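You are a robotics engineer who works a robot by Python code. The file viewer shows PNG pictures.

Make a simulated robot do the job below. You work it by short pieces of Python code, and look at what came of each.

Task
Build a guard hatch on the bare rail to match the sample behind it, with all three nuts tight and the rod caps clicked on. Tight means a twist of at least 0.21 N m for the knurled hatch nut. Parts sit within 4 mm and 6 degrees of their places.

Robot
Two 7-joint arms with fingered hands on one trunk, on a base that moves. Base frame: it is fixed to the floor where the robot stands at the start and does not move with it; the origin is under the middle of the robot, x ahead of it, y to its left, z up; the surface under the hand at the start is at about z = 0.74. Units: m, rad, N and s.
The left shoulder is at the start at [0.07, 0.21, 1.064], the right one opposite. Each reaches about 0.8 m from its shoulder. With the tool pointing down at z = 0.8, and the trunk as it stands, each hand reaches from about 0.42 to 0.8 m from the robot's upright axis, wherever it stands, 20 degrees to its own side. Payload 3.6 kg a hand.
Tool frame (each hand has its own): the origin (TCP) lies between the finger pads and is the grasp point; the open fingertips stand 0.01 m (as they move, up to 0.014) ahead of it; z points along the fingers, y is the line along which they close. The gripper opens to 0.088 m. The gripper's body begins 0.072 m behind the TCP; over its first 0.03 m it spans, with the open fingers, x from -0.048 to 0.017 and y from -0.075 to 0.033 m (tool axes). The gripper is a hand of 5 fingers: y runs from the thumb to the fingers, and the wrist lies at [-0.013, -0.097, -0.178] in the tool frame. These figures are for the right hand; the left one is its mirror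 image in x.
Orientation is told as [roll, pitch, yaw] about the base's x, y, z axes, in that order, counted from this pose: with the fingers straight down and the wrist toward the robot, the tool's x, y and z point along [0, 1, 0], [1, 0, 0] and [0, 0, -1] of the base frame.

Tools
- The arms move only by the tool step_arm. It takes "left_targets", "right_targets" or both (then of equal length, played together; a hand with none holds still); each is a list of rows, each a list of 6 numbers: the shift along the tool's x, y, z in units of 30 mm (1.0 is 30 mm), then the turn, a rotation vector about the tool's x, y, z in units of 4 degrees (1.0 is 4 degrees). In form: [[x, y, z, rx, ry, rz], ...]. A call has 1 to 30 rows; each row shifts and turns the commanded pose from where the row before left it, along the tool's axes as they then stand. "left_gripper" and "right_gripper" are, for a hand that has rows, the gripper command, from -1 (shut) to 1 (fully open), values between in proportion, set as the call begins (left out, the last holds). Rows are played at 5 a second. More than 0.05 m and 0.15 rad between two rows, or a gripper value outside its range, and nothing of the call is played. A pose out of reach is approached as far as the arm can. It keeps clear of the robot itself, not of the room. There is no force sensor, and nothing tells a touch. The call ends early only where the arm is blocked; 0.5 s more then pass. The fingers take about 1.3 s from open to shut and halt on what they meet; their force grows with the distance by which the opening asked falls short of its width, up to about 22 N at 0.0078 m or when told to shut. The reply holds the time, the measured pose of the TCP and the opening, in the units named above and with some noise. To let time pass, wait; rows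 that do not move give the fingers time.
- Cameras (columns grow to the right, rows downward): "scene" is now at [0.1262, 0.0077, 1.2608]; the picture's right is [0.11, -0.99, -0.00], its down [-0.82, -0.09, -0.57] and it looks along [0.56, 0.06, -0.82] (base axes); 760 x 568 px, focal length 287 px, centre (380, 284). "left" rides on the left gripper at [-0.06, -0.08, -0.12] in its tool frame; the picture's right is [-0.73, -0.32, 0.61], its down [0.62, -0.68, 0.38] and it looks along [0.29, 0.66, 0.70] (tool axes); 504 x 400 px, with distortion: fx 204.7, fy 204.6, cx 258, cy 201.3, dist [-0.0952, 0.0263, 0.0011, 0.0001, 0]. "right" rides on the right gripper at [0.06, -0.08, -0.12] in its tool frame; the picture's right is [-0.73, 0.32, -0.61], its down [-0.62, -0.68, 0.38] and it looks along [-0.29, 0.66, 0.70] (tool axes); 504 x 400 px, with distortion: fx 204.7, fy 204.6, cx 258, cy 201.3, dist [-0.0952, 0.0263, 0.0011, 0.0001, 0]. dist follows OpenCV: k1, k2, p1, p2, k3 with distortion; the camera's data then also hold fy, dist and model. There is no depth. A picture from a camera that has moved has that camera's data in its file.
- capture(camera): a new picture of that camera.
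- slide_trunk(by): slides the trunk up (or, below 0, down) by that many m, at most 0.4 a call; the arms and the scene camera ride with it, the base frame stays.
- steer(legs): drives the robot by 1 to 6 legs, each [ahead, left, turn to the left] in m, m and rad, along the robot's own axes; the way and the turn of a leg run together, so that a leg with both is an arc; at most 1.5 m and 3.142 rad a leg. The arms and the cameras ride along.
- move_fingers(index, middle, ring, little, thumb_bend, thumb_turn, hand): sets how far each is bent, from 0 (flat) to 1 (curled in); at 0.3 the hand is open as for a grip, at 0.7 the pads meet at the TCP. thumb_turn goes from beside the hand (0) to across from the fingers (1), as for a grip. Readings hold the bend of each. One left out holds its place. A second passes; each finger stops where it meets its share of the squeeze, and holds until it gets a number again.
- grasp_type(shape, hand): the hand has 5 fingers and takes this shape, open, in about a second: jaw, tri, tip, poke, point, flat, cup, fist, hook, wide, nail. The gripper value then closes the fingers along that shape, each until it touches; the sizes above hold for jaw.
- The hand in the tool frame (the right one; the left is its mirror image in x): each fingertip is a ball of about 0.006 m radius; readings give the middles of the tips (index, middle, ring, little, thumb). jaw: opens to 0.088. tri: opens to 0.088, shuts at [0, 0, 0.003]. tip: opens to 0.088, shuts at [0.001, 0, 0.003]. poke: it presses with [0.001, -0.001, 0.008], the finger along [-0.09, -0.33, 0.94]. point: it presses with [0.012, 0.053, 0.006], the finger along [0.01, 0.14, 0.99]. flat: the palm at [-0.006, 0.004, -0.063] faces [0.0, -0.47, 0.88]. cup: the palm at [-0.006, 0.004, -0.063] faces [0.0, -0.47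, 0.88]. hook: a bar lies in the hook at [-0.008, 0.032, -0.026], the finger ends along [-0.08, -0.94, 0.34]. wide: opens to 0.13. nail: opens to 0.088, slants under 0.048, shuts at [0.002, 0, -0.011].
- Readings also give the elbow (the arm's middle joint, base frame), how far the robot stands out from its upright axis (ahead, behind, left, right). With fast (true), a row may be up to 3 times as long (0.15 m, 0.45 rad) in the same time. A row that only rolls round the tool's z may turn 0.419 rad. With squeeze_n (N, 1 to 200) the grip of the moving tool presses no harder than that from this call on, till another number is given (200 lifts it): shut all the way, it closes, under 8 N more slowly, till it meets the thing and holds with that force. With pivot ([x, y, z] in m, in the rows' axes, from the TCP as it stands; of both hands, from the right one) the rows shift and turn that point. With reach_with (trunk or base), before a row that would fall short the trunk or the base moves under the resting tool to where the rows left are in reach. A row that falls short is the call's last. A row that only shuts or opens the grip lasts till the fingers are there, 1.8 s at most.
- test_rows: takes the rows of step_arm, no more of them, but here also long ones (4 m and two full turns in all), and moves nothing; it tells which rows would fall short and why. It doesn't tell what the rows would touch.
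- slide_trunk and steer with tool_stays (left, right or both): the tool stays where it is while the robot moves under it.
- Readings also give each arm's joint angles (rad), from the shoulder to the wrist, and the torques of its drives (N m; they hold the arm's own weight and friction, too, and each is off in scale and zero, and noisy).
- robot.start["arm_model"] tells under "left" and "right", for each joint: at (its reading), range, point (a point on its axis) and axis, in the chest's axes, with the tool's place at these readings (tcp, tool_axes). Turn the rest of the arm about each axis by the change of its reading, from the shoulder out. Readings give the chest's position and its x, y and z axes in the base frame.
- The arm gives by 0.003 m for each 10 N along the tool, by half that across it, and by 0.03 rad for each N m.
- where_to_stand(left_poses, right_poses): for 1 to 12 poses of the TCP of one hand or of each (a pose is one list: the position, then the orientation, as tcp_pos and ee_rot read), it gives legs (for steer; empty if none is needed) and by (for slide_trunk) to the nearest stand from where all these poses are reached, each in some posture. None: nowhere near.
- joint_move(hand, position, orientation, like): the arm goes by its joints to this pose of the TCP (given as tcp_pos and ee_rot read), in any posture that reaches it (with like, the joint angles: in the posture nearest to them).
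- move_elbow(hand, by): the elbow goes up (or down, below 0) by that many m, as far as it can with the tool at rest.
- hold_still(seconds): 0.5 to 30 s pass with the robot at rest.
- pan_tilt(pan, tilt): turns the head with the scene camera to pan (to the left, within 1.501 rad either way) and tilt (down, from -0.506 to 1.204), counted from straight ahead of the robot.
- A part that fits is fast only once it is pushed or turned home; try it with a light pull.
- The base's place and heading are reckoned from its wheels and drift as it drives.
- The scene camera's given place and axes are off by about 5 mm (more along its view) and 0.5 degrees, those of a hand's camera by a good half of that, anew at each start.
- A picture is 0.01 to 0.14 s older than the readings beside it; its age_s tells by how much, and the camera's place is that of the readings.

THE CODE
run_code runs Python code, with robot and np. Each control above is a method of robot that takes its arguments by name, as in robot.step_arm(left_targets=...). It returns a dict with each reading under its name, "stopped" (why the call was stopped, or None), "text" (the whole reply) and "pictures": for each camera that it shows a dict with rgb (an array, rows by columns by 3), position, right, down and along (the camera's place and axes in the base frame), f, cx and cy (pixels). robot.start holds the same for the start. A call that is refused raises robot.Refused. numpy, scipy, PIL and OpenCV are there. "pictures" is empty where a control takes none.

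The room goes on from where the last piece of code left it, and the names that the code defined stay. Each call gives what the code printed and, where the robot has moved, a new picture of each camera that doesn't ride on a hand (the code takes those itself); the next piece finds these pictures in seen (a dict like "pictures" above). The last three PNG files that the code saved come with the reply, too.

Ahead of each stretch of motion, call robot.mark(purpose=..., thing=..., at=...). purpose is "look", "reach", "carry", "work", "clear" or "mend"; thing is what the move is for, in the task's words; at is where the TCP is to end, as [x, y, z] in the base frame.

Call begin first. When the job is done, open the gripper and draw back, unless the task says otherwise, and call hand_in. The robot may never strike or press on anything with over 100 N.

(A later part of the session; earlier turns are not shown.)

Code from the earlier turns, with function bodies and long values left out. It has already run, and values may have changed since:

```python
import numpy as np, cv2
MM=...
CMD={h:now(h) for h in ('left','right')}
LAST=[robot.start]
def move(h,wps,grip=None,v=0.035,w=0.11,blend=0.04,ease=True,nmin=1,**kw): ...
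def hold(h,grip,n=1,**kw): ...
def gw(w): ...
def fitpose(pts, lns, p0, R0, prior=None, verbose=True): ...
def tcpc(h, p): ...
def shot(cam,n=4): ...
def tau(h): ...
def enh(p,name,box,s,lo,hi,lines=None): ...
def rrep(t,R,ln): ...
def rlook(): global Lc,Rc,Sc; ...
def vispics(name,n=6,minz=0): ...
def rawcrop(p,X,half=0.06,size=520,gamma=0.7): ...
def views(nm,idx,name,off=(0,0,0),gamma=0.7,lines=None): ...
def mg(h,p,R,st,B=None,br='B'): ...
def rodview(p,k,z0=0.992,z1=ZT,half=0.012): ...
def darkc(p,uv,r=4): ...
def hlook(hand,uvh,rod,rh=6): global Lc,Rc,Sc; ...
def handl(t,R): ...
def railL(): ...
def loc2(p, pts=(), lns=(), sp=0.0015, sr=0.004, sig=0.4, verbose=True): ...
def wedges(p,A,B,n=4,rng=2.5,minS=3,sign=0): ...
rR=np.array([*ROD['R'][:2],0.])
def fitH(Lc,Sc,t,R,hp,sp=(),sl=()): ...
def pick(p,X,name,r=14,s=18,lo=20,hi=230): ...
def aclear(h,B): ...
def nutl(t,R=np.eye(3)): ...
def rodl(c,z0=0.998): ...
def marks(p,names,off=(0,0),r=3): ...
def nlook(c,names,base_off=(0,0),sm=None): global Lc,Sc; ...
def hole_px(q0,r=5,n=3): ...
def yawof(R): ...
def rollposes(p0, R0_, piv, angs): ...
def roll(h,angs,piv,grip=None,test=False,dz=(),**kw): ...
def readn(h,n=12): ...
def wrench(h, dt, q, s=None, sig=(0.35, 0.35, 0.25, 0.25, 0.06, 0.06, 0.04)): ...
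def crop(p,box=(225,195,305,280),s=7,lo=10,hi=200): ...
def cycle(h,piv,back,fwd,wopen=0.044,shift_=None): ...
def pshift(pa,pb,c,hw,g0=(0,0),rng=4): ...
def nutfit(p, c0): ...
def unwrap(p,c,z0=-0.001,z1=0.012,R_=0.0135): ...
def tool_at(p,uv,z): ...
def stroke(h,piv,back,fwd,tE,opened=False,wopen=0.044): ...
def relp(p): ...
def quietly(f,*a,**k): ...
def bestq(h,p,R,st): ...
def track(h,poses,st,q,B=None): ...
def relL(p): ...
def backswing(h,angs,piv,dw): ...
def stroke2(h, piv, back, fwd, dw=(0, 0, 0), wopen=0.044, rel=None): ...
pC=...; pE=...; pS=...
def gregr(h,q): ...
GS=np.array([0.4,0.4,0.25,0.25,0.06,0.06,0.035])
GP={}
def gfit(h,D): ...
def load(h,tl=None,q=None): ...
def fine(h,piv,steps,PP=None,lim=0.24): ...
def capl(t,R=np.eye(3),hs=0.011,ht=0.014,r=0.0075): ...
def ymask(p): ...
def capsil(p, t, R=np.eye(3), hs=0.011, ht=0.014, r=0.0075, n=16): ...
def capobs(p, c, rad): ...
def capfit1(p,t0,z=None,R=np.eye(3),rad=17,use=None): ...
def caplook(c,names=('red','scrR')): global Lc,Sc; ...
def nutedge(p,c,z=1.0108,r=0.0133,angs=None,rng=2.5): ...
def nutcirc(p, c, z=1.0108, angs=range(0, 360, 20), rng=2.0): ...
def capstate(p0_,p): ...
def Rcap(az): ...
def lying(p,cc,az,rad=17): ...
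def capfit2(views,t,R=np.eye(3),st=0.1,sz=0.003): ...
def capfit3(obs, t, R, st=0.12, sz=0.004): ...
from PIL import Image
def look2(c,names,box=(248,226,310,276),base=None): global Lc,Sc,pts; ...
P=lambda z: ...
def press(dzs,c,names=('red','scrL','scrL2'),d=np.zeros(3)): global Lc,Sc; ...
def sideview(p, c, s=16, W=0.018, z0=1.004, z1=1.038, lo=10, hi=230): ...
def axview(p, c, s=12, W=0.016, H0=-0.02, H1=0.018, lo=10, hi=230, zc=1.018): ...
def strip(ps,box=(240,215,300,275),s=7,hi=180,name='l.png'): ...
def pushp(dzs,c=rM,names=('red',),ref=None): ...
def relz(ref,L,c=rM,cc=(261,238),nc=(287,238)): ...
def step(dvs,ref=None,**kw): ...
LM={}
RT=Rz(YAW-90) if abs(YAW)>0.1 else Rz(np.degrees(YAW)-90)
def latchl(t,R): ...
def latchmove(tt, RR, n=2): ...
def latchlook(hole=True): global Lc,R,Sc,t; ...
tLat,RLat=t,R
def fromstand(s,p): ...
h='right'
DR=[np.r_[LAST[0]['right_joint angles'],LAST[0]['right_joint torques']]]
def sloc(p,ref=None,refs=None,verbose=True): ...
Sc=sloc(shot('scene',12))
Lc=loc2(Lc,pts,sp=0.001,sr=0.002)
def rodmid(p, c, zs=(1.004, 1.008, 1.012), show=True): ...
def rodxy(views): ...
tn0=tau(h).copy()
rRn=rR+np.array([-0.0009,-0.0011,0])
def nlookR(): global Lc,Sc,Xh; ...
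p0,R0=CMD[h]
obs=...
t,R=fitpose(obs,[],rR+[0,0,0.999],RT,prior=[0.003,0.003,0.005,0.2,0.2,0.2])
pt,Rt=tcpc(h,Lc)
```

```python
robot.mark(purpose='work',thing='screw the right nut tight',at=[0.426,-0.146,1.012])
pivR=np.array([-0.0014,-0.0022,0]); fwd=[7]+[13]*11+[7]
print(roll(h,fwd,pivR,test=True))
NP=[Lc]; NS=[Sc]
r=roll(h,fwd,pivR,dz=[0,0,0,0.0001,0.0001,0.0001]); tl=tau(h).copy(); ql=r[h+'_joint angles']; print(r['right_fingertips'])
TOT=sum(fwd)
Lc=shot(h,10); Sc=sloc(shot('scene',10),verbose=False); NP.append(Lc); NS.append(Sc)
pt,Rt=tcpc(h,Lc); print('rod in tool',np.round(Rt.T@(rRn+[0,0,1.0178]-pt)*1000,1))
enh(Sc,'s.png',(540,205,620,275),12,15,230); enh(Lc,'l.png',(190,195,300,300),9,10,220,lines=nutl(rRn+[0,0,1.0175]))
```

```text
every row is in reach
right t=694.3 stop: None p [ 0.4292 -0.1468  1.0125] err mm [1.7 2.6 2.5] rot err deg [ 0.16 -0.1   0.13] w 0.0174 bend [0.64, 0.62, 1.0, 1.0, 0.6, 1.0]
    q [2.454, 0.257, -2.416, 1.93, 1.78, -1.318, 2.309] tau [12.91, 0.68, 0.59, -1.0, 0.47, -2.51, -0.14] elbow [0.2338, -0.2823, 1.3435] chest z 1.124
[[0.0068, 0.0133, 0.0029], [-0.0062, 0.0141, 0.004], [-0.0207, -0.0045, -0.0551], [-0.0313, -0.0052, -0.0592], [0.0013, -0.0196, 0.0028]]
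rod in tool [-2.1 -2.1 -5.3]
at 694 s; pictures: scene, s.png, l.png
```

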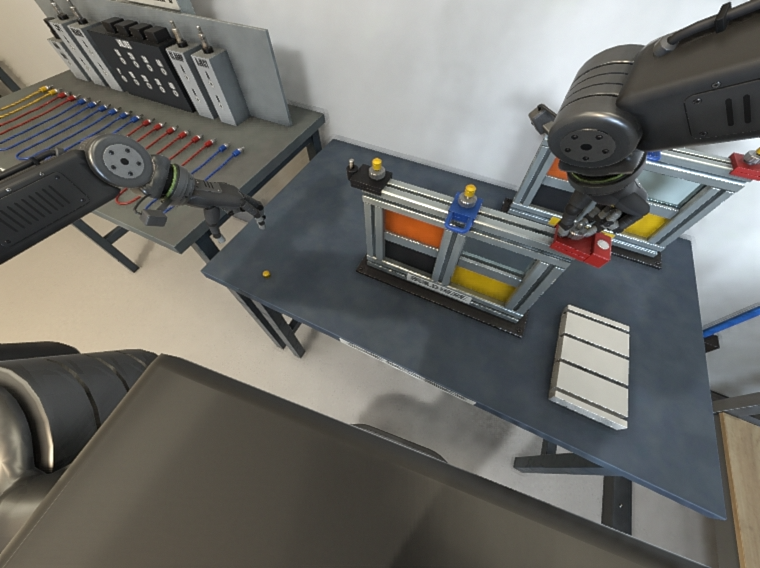

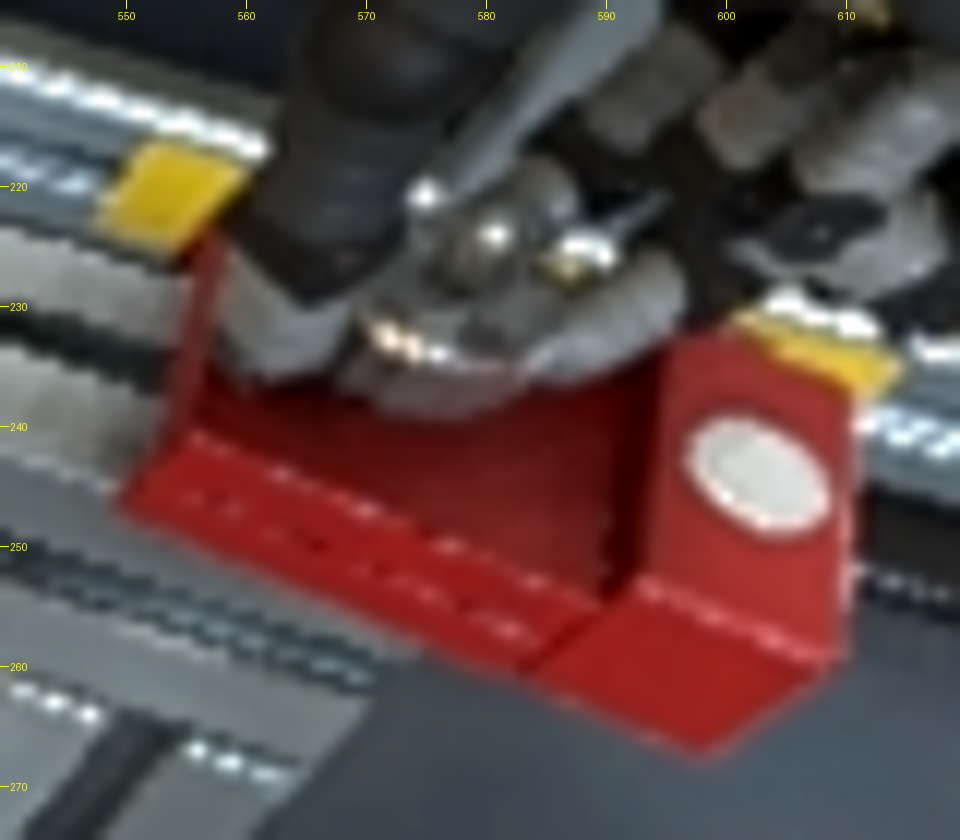

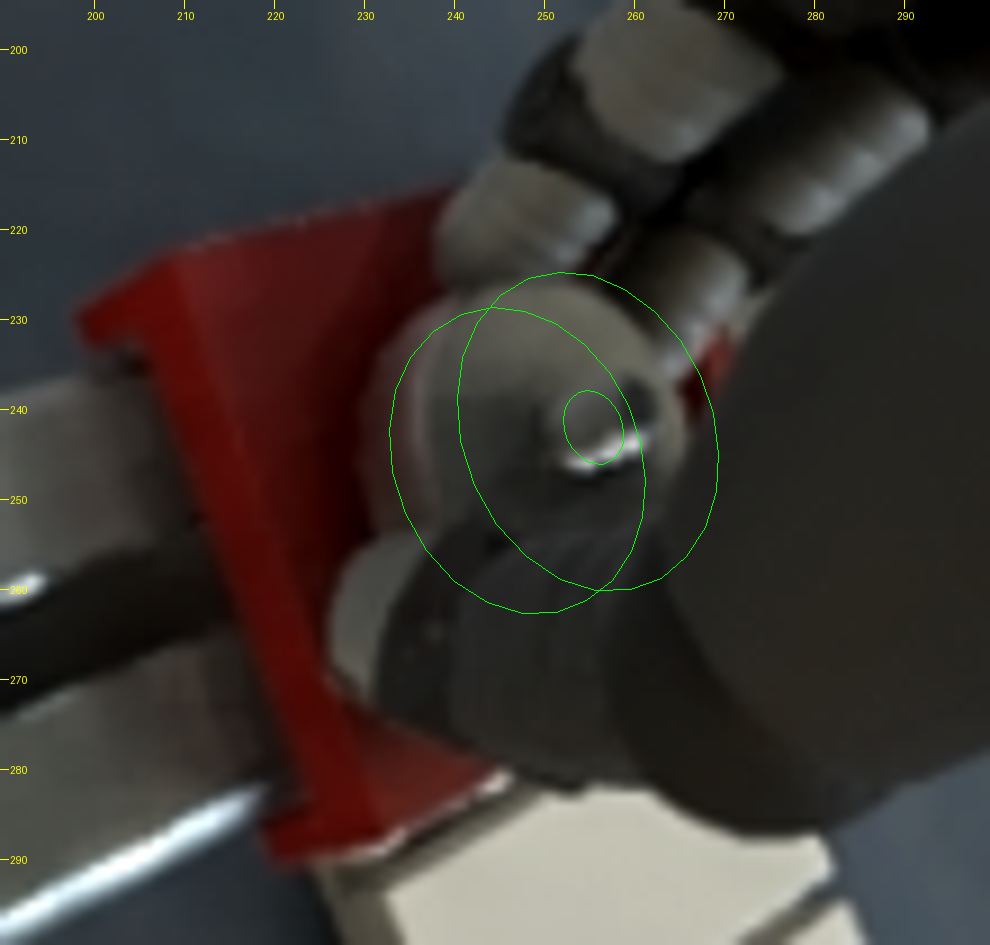

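```python
r=hold(h,gw(0.039),2); print(r['right_fingertips'])
x=wrench(h,tl-tau(h),ql); DR.append(np.r_[LAST[0]['right_joint angles'],LAST[0]['right_joint torques']])
Lc=shot(h,10); Sc=sloc(shot('scene',10),verbose=False); NP.append(Lc); NS.append(Sc)
pt,Rt=tcpc(h,Lc); print('rod in tool',np.round(Rt.T@(rRn+[0,0,1.0178]-pt)*1000,1))
enh(Sc,'s.png',(540,205,620,275),12,15,230); enh(Lc,'l.png',(190,195,300,300),9,10,220,lines=nutl(rRn+[0,0,1.0175]))
print(MM['right']['rng'])
```

```text
right t=696.1 stop: None p [ 0.428  -0.15    1.0113] err mm [ 0.5 -0.6  1.3] rot err deg [-0.07  0.03 -0.08] w 0.0406 bend [0.52, 0.53, 0.96, 0.97, 0.5, 1.0]
    q [2.452, 0.253, -2.419, 1.932, 1.78, -1.319, 2.311] tau [16.03, 0.28, 5.04, -2.11, -0.52, -0.39, 0.02] elbow [0.2348, -0.2799, 1.3462] chest z 1.1243
[[0.0067, 0.025, 0.0032], [-0.0072, 0.0253, 0.0029], [-0.0203, -0.0057, -0.0477], [-0.0315, -0.0061, -0.0527], [-0.0011, -0.0275, 0.0015]]
F [-9.   5.9  3.9] M [ 0.011 -0.161  0.276] sd Mz 0.060 res [-0.79 -1.05  0.03 -1.23  0.07 -0.05 -0.05]
rod in tool [ 0.7 -4.  -6.5]
[[-1.1519  2.9671]
 [-0.4014  2.5656]
 [-2.5656  2.5656]
 [ 0.0349  2.5133]
 [-2.8623  2.8623]
 [-1.4137  1.4137]
 [-3.002   3.002 ]]
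at 696 s; pictures: scene, s.png, l.png
```

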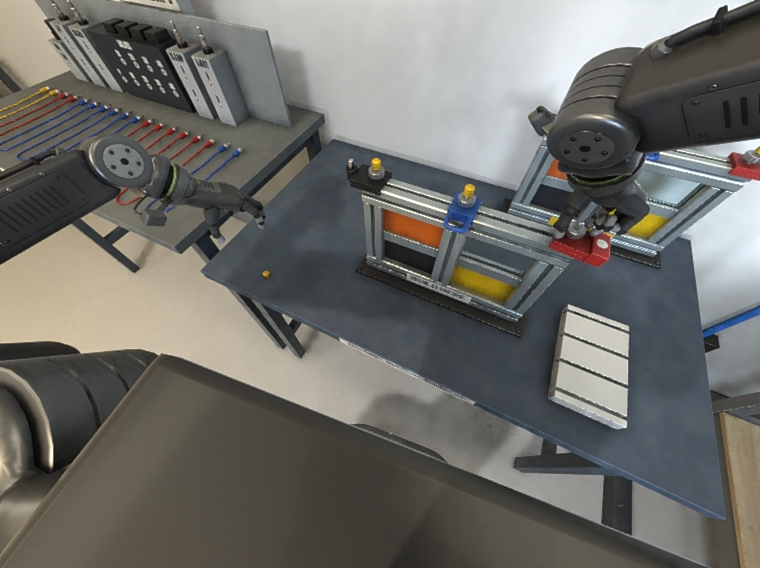

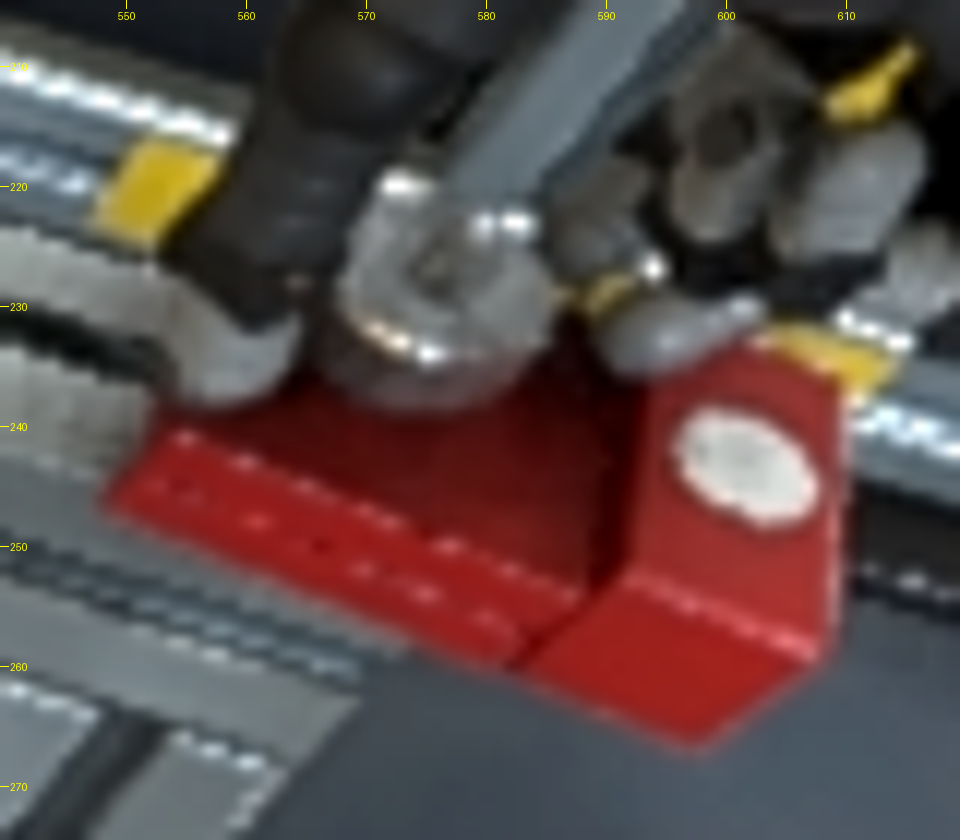

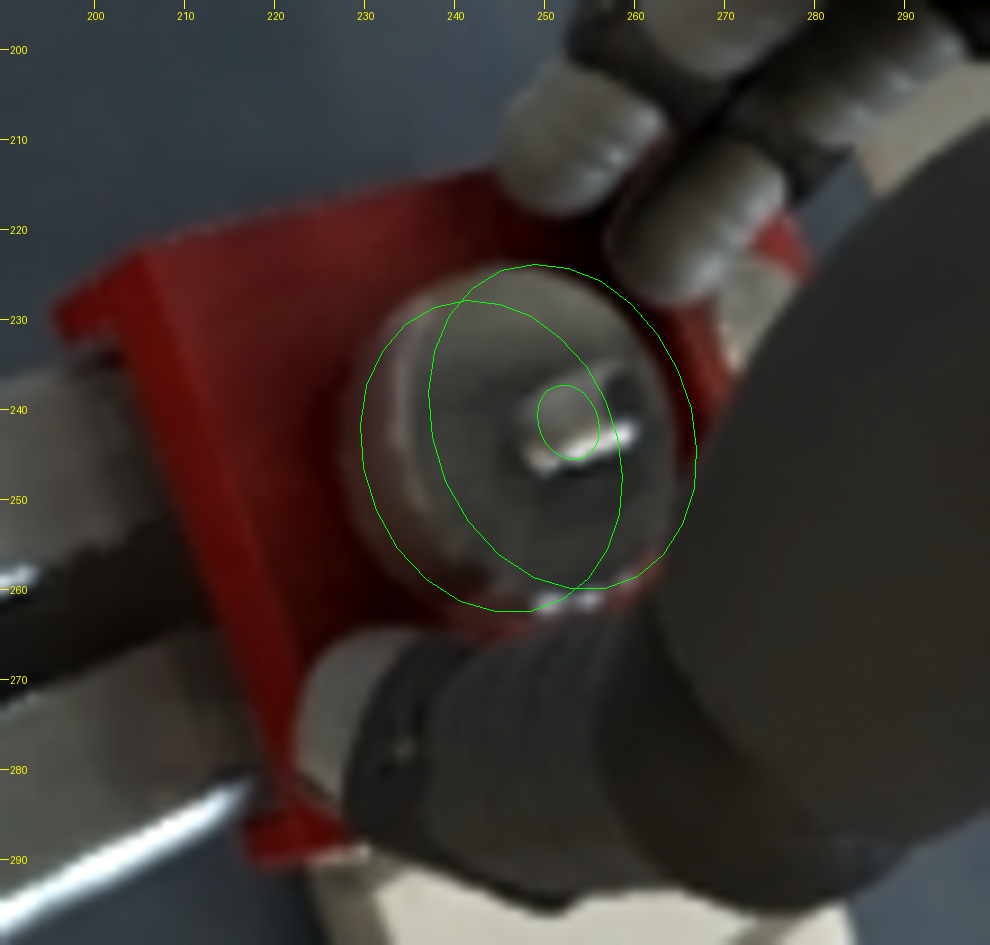

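```python
pivR=pivR+np.array([-0.0006,0.0004,0])
back=[-9]+[-17]*8+[-12,-8]; fwd=[7]+[13.8]*11+[6.2]; print(sum(back),sum(fwd),yawof(CMD[h][1]))
print(roll(h,back+fwd,pivR,test=True))
def relR(p):
    pt,Rt=tcpc(h,p); print('rod in tool',np.round(Rt.T@(rRn+[0,0,1.015]-pt)*1000,1),'tcp z %.4f'%pt[2])
x,pS,pC,pE=stroke2(h,pivR,back,fwd,dw=(0.001,0.0027,0.0012),wopen=0.039,rel=relR); TOT+=sum(fwd); relR(pS)
DR.append(np.r_[LAST[0]['right_joint angles'],LAST[0]['right_joint torques']])
def strip(ps,box=(240,215,300,275),s=7,hi=180,name='l.png'):
    ims=[crop(p,box,s,10,hi) for p in ps]; im=Image.new('RGB',((ims[0].width+6)*len(ims),ims[0].height))
    for i,a in enumerate(ims): im.paste(a,(i*(a.width+6),0))
    im.save(name)
strip([pS,pC,pE],box=(200,200,290,295),s=6,hi=200); NP.append(pE)
Sc=sloc(shot('scene',10),verbose=False); NS.append(Sc); enh(Sc,'s.png',(540,205,620,275),10,15,230,lines=latchl(rRn+[0,0,0.998],RT))
```

```text
-165 165.0 -55.00000000000003
every row is in reach
Traceback (most recent call last):
  File "code384", line 6, in <module>
    x,pS,pC,pE=stroke2(h,pivR,back,fwd,dw=(0.001,0.0027,0.0012),wopen=0.039,rel=relR); TOT+=sum(fwd); relR(pS)
               ~~~~~~~^^^^^^^^^^^^^^^^^^^^^^^^^^^^^^^^^^^^^^^^^^^^^^^^^^^^^^^^^^^^^^^
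  File "code262", line 12, in stroke2
    r=backswing(h,back,piv,dw); pS=shot(h,4)
  File "code262", line 7, in backswing
    r=robot.step_arm(**{h+'_targets':rows,'pivot':[float(x) for x in piv]}); LAST[0]=r; CMD[h]=rollposes(p0+np.array(dw),R0_,piv,angs)[-1]
Refused: row 1 steps farther than a row can; nothing moved
at 696 s; pictures: scene
```

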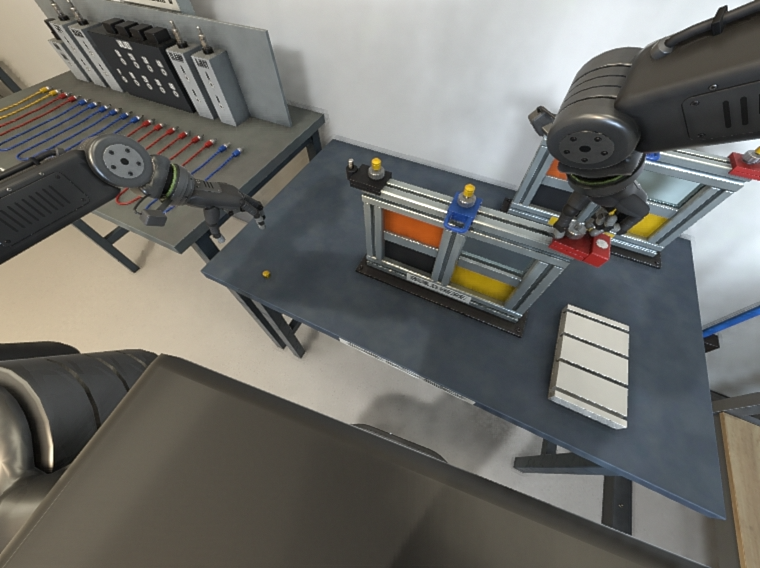

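```python
back=[-8]+[-17]*8+[-13,-8]
def strip(ps,box=(240,215,300,275),s=7,hi=180,name='l.png'):
    ims=[crop(p,box,s,10,hi) for p in ps]; im=Image.new('RGB',((ims[0].width+6)*len(ims),ims[0].height))
    for i,a in enumerate(ims): im.paste(a,(i*(a.width+6),0))
    im.save(name)
def strokeR(dw,back,fwd,show=True):
    global TOT,Sc,pS,pC,pE
    x,pS,pC,pE=stroke2(h,pivR,back,fwd,dw=dw,wopen=0.039,rel=relR); TOT+=sum(fwd); relR(pS); print('total',TOT)
    DR.append(np.r_[LAST[0]['right_joint angles'],LAST[0]['right_joint torques']]); NP.append(pE)
    Sc=sloc(shot('scene',10),verbose=False); NS.append(Sc)
    if show:
        strip([pS,pC,pE],box=(200,200,290,295),s=6,hi=200); enh(Sc,'s.png',(540,205,620,275),10,15,230,lines=latchl(rRn+[0,0,0.998],RT))
    return x
x=strokeR((0.001,0.0027,0.0012),back,fwd)
```

```text
t 703.5 None w 0.0248 0.0164 thumb [ -0.2 -18.4   1.7] index [8.8 9.5 1.5] q [ 2.47  0.22 -2.44  1.92  1.81 -1.29  2.3 ]
F [-7.3  5.1 -4.2] M [ 0.043 -0.03   0.178] sd Mz 0.060 res [ 0.51 -0.53 -0.45 -0.31  0.05  0.03 -0.02]
rod in tool [-1.5 -1.8 -3.3] tcp z 1.0117
rod in tool [-1.7 -2.5 -2.6] tcp z 1.0124
total 322.0
at 705 s; pictures: scene, l.png, s.png
```

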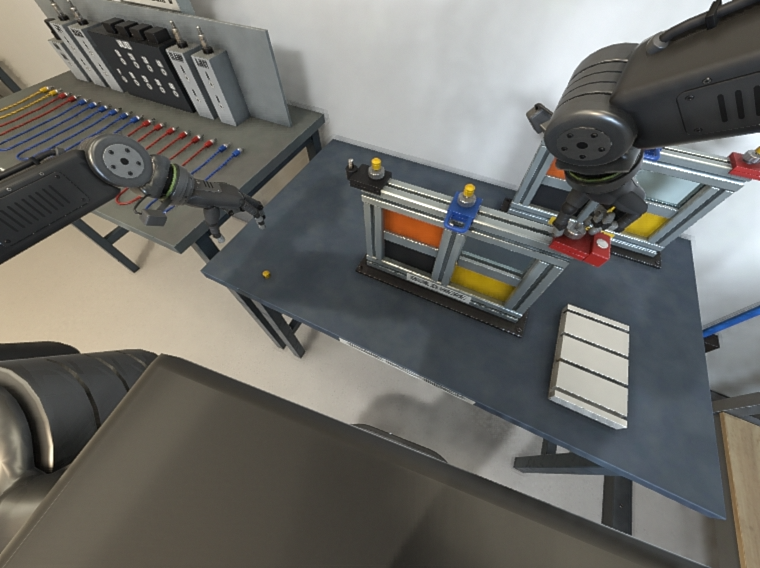

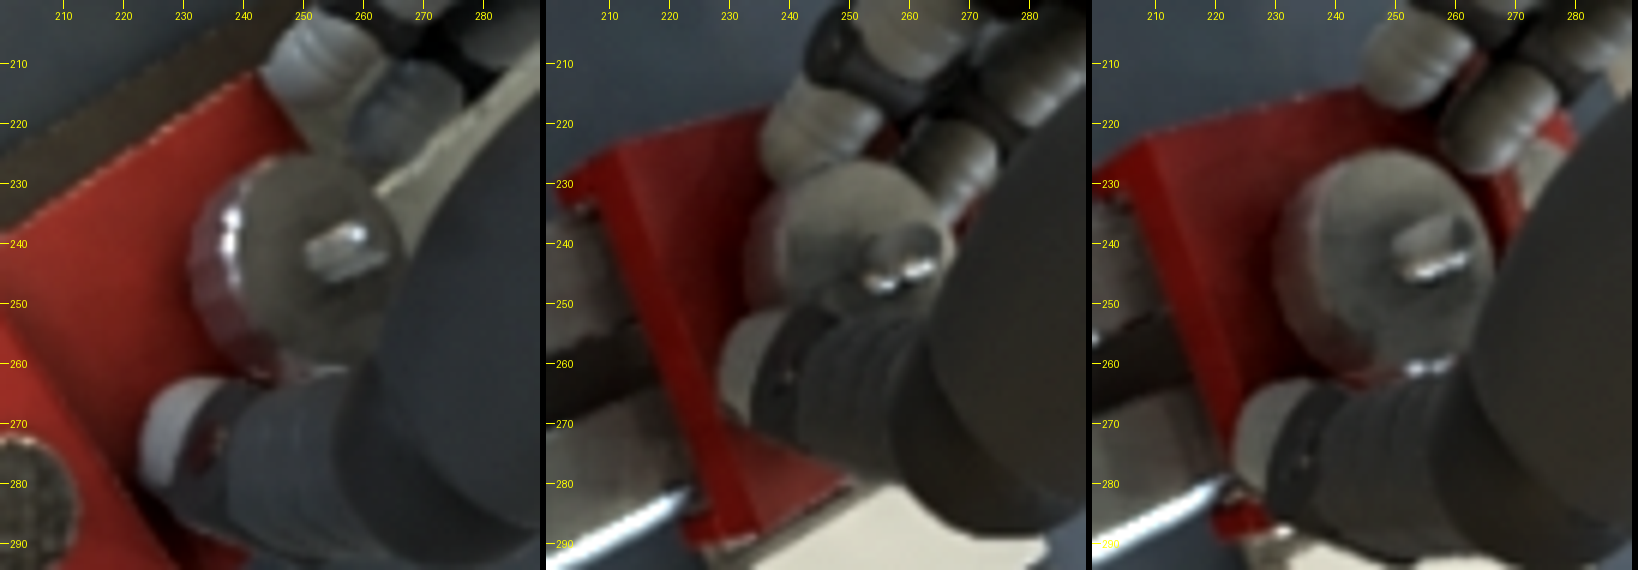

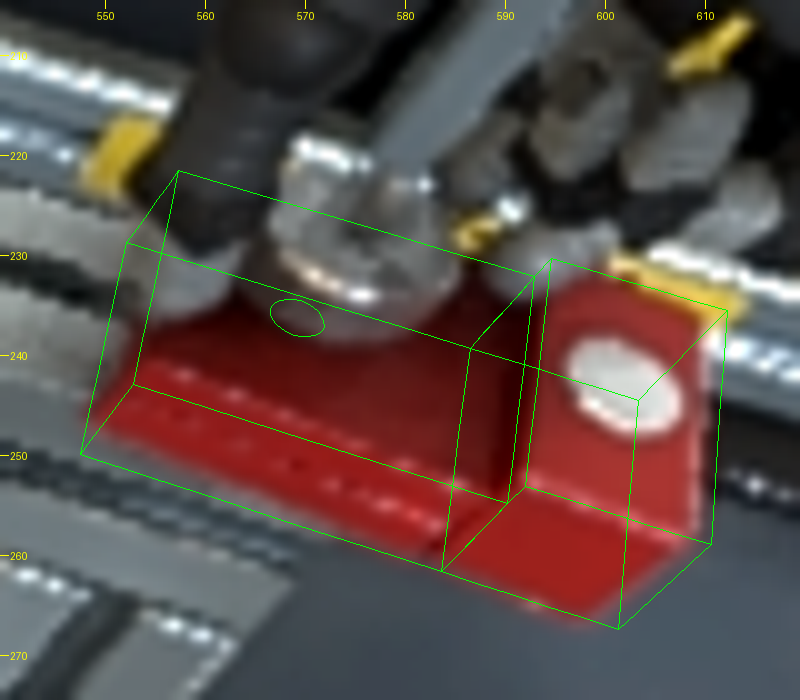

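```python
for k in range(3):
    x=strokeR((0.0002 if k==0 else 0,0.0004 if k==0 else 0,-0.0003),back,fwd,show=(k==2))
    if x is None or x[5]>0.3 or LAST[0]['stopped']: break
```

```text
t 712.6 None w 0.0215 0.0148 thumb [  0.7 -18.8   1. ] index [ 9.6 10.5  3.3] q [ 2.45  0.24 -2.42  1.92  1.78 -1.32  2.31]
F [ 1.6  3.1 -2. ] M [-0.102  0.041 -0.009] sd Mz 0.060 res [-0.11 -0.42  0.2   0.5  -0.06 -0.02  0.03]
rod in tool [-2.9 -1.9 -0.7] tcp z 1.0143
rod in tool [-1.7 -3.6 -1.4] tcp z 1.0136
total 487.0
t 721.9 None w 0.0162 0.0155 thumb [ -0.9 -17.3   1.7] index [ 7.5 11.1  2.8] q [ 2.46  0.24 -2.42  1.92  1.79 -1.31  2.32]
F [-8.4  3.  -5. ] M [ 0.012 -0.053  0.064] sd Mz 0.060 res [ 0.23 -0.77 -0.32 -0.41  0.04  0.01 -0.02]
rod in tool [-2.2 -1.8 -3.1] tcp z 1.0119
rod in tool [-1.1 -3.7 -2.7] tcp z 1.0123
total 652.0
t 731.2 None w 0.0179 0.017 thumb [ -0.1 -19.7   2.2] index [ 8.8 11.7  3.8] q [ 2.46  0.23 -2.43  1.92  1.8  -1.3   2.3 ]
F [-3.4 -0.9 -1.8] M [ 0.056 -0.011  0.072] sd Mz 0.060 res [ 0.32  0.08 -0.26 -0.18  0.03  0.03 -0.01]
rod in tool [-1.3 -1.6 -2.3] tcp z 1.0127
rod in tool [-0.8 -3.3 -3.6] tcp z 1.0115
total 817.0
at 733 s; pictures: scene, l.png, s.png
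```

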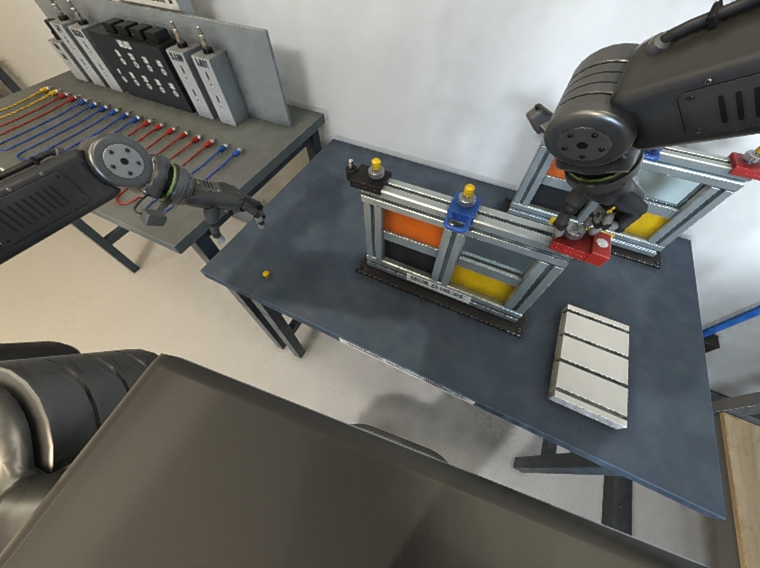

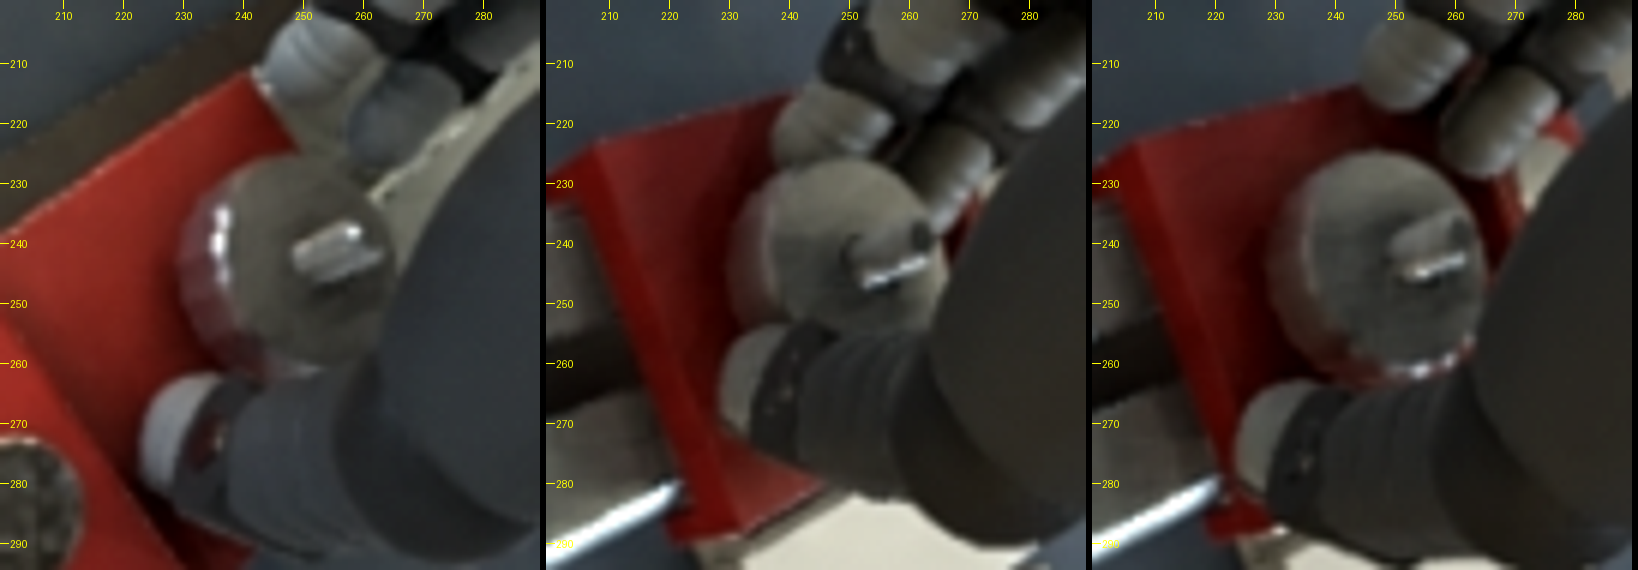

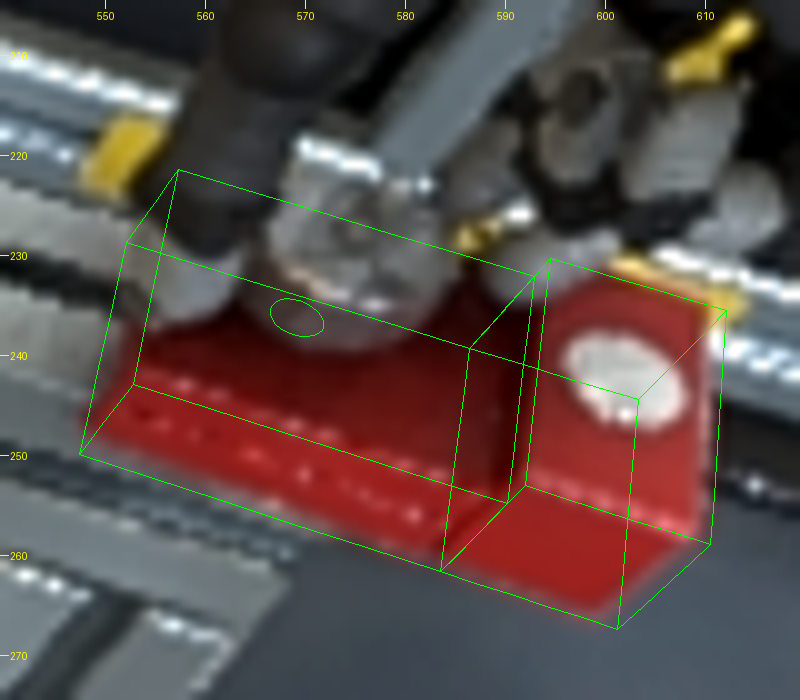

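```python
for k in range(3):
    x=strokeR((0,-0.0002 if k==0 else 0,-0.0004),back,fwd,show=(k==2))
    if x is None or x[5]>0.28 or LAST[0]['stopped']: break
```

```text
t 740.3 None w 0.0167 0.0155 thumb [ -0.1 -18.6   1.9] index [9.  9.4 2.8] q [ 2.45  0.24 -2.42  1.92  1.79 -1.31  2.31]
F [-7.7  6.7 -2.5] M [-0.066 -0.065  0.119] sd Mz 0.060 res [-0.38 -1.08  0.05 -0.37  0.01 -0.04 -0.01]
rod in tool [-1.9 -1.2 -3.8] tcp z 1.0112
rod in tool [ 0.4 -1.4 -2.9] tcp z 1.0121
total 982.0
t 749.6 None w 0.0206 0.0155 thumb [ -0.4 -19.3   1.8] index [ 8.1 11.4  3. ] q [ 2.46  0.24 -2.43  1.92  1.79 -1.31  2.31]
F [ 1.6  0.4 -3. ] M [-0.003  0.057 -0.054] sd Mz 0.060 res [ 0.61  0.02 -0.23  0.43 -0.01  0.03  0.01]
rod in tool [-3.  -1.6 -4.3] tcp z 1.0107
rod in tool [-0.6 -3.1 -4.9] tcp z 1.0101
total 1147.0
t 758.9 None w 0.0165 0.0155 thumb [  1.1 -17.5   1.7] index [ 8.3 10.8  3.5] q [ 2.45  0.24 -2.42  1.92  1.79 -1.31  2.31]
F [-4.6  6.9 -3. ] M [-0.037 -0.005  0.04 ] sd Mz 0.060 res [ 0.31 -0.78 -0.23  0.03  0.    0.    0.  ]
rod in tool [-3.  -1.9 -4.8] tcp z 1.0102
rod in tool [-1.1 -2.9 -4.9] tcp z 1.0101
total 1312.0
at 762 s; pictures: scene, l.png, s.png
```

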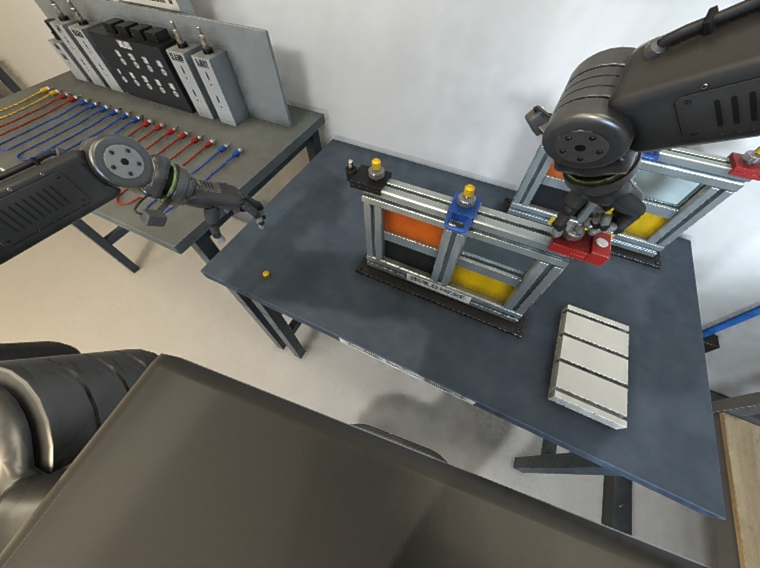

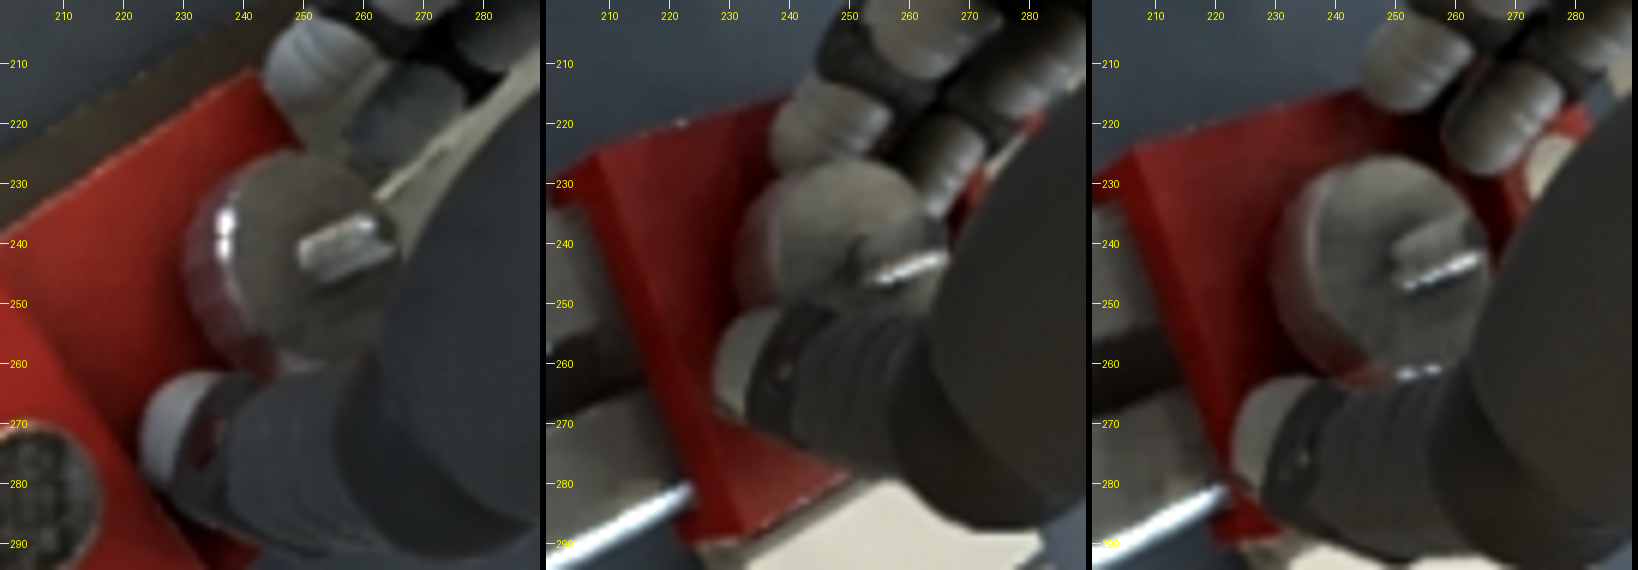

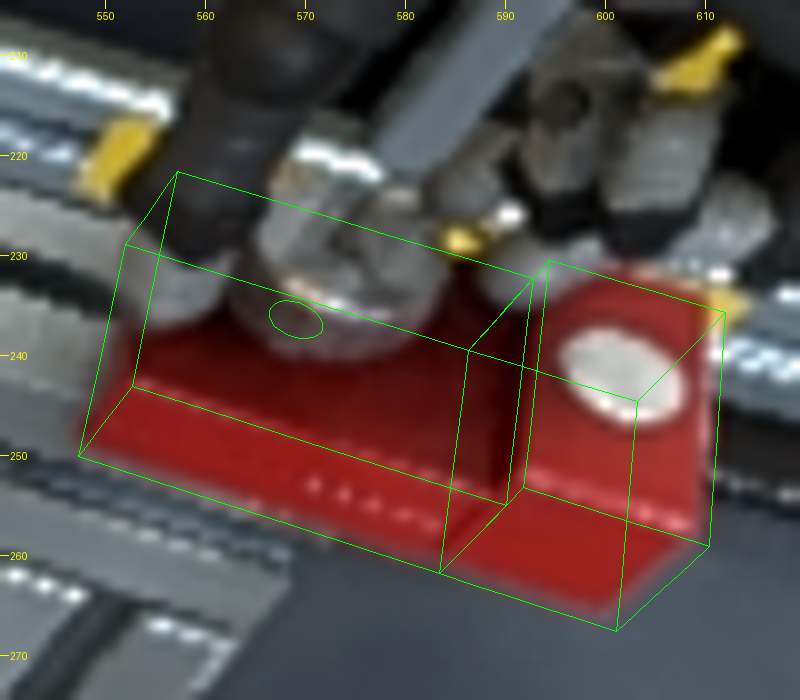

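```python
def rfit():
    global AB
    D=np.array(DR); Gm=np.array([gregr('left',d[:7])[:,:28]@GP['left'][:28] for d in D]); AB=[]
    for j in range(7):
        A=np.r_[np.c_[Gm[:,j],np.ones(len(D))]/GS[j],[[1/0.08,0]],[[0,1/0.7]]]; b=np.r_[D[:,7+j]/GS[j],1/0.08,0]
        AB.append(np.linalg.lstsq(A,b,rcond=None)[0])
    AB=np.array(AB); print(np.round(AB.T,2)); print('res',np.round(D[:,7:]-Gm*AB[:,0]-AB[:,1],2))
def loadR():
    q=np.array(LAST[0]['right_joint angles']); g=(gregr('left',q)[:,:28]@GP['left'][:28])*AB[:,0]+AB[:,1]
    return wrench('right',tau('right')-g,q)
def fineR(steps,lim=0.26):
    global TOT
    for st_ in steps:
        r=quietly(roll,h,st_,pivR); TOT+=sum(st_); ft=np.array(r[h+'_fingertips'])*1000
        print(round(TOT),'yaw',round(yawof(CMD[h][1])),'w',r[h+'_width'],'thumb',ft[4],'index',ft[0],end=' '); x=loadR(); FP.append(shot(h,6))
        if x[5]>lim or abs(ft[4][0])>4.5 or r[h+'_width']<0.012 or r['stopped']: return True
    return False
r=backswing(h,back,pivR,(0,0,-0.0003)); DR.append(np.r_[LAST[0]['right_joint angles'],LAST[0]['right_joint torques']]); rfit()
hold(h,-1,1,quiet=True,squeeze_n=200); FP=[shot(h,6)]; loadR()
done=fineR([[7]+[13.8]*5+[7],[7]+[13.8]*5+[6]])
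strip(FP,box=(200,200,290,295),s=6,hi=200)
```

```text
[[ 1.29  1.12  1.29  0.81  1.27  1.27  1.  ]
 [ 1.93 -0.49  0.81  0.29 -0.1   0.15  0.05]]
res [[-0.08  0.2   0.11 -0.28 -0.04  0.19  0.02]
 [ 0.43 -0.33  0.43 -0.2   0.2   0.09  0.04]
 [ 0.01  0.23 -0.01  0.06 -0.07 -0.   -0.03]
 [ 0.07  0.12 -0.08  0.13 -0.06 -0.03 -0.06]
 [ 0.17  0.24 -0.31  0.12 -0.01 -0.01  0.02]
 [ 0.49  0.13  0.14  0.1  -0.   -0.06  0.03]
 [-0.21 -0.25 -0.21  0.1  -0.03  0.    0.  ]
 [ 0.17  0.38 -0.12 -0.01  0.01 -0.   -0.02]
 [-0.13 -0.25 -0.36  0.01 -0.02 -0.06 -0.01]
 [-0.19  0.45  0.24  0.24 -0.03 -0.03  0.  ]
 [-0.1  -1.08  0.27 -0.24  0.06 -0.08 -0.02]]
F [ 0.2 -0.2 -0.1] M [-0.069  0.026 -0.017] sd Mz 0.063 res [-0.08  0.05 -0.23 -0.36  0.05 -0.   -0.01]
1395 yaw 27 w 0.0185 thumb [ -0.4 -18.9   2. ] index [ 7.5 12.5  2.6] F [-1.3  2.4 -0.7] M [-0.048 -0.122  0.131] sd Mz 0.064 res [-0.15 -0.41  0.24  0.61 -0.1  -0.04  0.03]
1477 yaw -55 w 0.0184 thumb [ -0.4 -18.9   2. ] index [ 7.5 11.7  2.7] F [-1.7  1.7 -1. ] M [-0.033 -0.036  0.031] sd Mz 0.060 res [-0.37 -0.39  0.13 -0.21 -0.   -0.03 -0.  ]
at 770 s; pictures: scene, l.png
```

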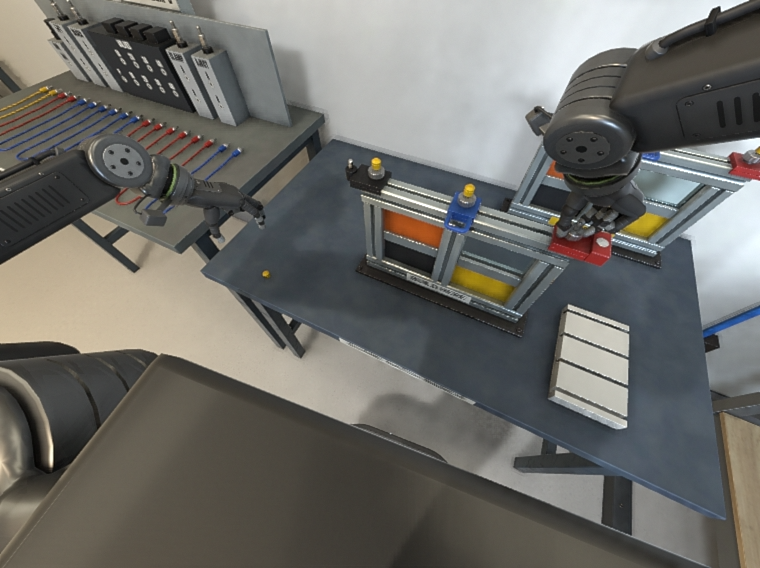

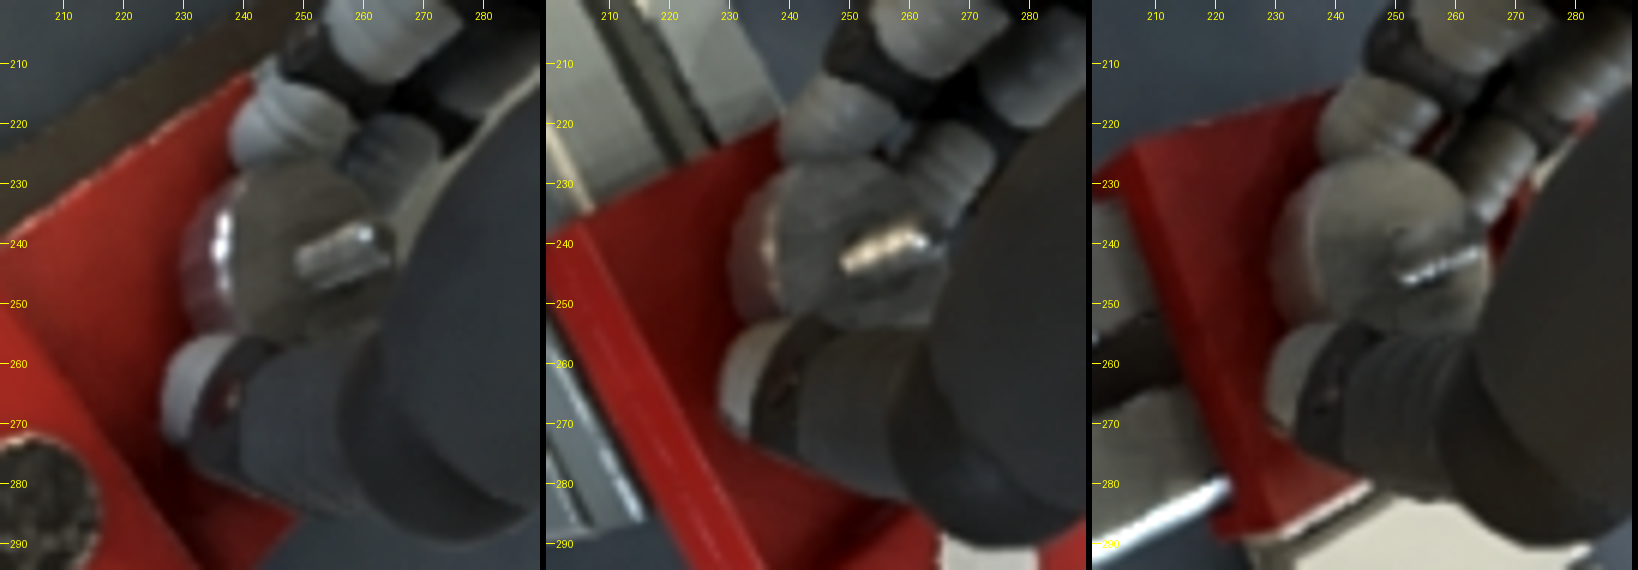

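```python
hold(h,gw(0.039),2,quiet=True); DR.append(np.r_[LAST[0]['right_joint angles'],LAST[0]['right_joint torques']])
r=backswing(h,back,pivR,(0,0,-0.0002)); DR.append(np.r_[LAST[0]['right_joint angles'],LAST[0]['right_joint torques']]); quietly(rfit)
hold(h,-1,1,quiet=True,squeeze_n=200); FP=[shot(h,6)]; loadR()
done=fineR([[8,14,14,8],[7,14,7],[7,14,7],[7,14,7],[7,14,7]],lim=0.24); print(done)
strip(FP,box=(210,205,285,285),s=4,hi=200)
```

```text
F [-3.   0.8 -0.1] M [ 0.041 -0.028  0.106] sd Mz 0.062 res [ 0.44  0.04 -0.13  0.32 -0.02  0.01  0.01]
1521 yaw 66 w 0.0162 thumb [ -1.5 -18.3   2.4] index [ 6.5 11.9  2.5] F [-4.6  2.4  0.6] M [-0.027 -0.148  0.099] sd Mz 0.069 res [ 1.01  0.51 -0.36  1.09 -0.11  0.05  0.03]
1549 yaw 38 w 0.016 thumb [ -3.5 -19.6   2.6] index [ 6.5 10.7  2.8] F [-6.8 -0.3  1.4] M [-0.059 -0.235  0.242] sd Mz 0.066 res [ 1.09 -0.88 -0.33  1.26 -0.21 -0.03  0.07]
True
at 779 s; pictures: scene, l.png
```

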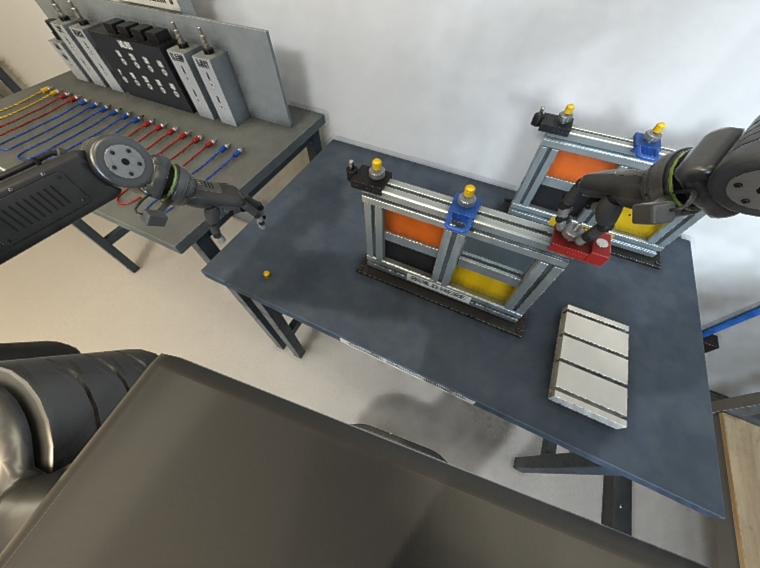

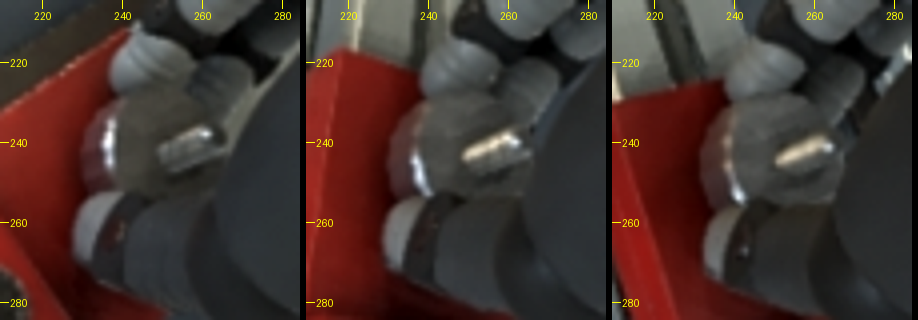

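```python
def fine2(n,lim):
    global TOT
    for k in range(n):
        r=quietly(roll,h,[7],pivR); TOT+=7; ft=np.array(r[h+'_fingertips'])*1000
        print(round(TOT),'yaw',round(yawof(CMD[h][1])),'w',r[h+'_width'],'thumb',ft[4],'index',ft[0],'mid',ft[1],'tau7',tau(h)[6],end=' '); x=loadR(); FP.append(shot(h,8))
        if x[5]>lim or abs(ft[4][0])>5.2 or r[h+'_width']<0.0125 or r['stopped']: return True
    return False
print(fine2(4,0.42))
strip(FP[2:],box=(215,210,280,280),s=5,hi=200)
```

```text
1556 yaw 31 w 0.0161 thumb [ -2.8 -18.9   2.5] index [ 6.5 10.7  2.8] mid [-6.6 14.4  2.7] tau7 0.02 F [-6.9  0.8  1.3] M [-0.069 -0.258  0.337] sd Mz 0.065 res [ 0.77 -1.31 -0.13  1.2  -0.2  -0.07  0.06]
1563 yaw 24 w 0.016 thumb [ -2.3 -19.    2.2] index [ 6.5 10.7  2.8] mid [-6.6 14.4  2.7] tau7 0.08 F [-5.8  0.4  1.7] M [-0.053 -0.215  0.381] sd Mz 0.063 res [-0.47 -1.1   0.55  0.77 -0.14 -0.1   0.04]
1570 yaw 17 w 0.0156 thumb [ -2.9 -18.9   2. ] index [ 6.5 10.7  2.8] mid [-6.6 14.4  2.7] tau7 0.08 F [-6.   1.   1.4] M [-0.026 -0.146  0.355] sd Mz 0.062 res [-0.44 -1.06  0.43  0.3  -0.06 -0.08  0.01]
1577 yaw 10 w 0.0156 thumb [ -2.9 -18.9   2. ] index [ 6.5 10.7  2.8] mid [-6.6 14.4  2.7] tau7 0.22 F [-4.1  1.8  1.2] M [-0.09  -0.157  0.443] sd Mz 0.062 res [-0.4  -1.05  0.33  0.62 -0.1  -0.08  0.03]
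True
at 782 s; pictures: scene, l.png
```

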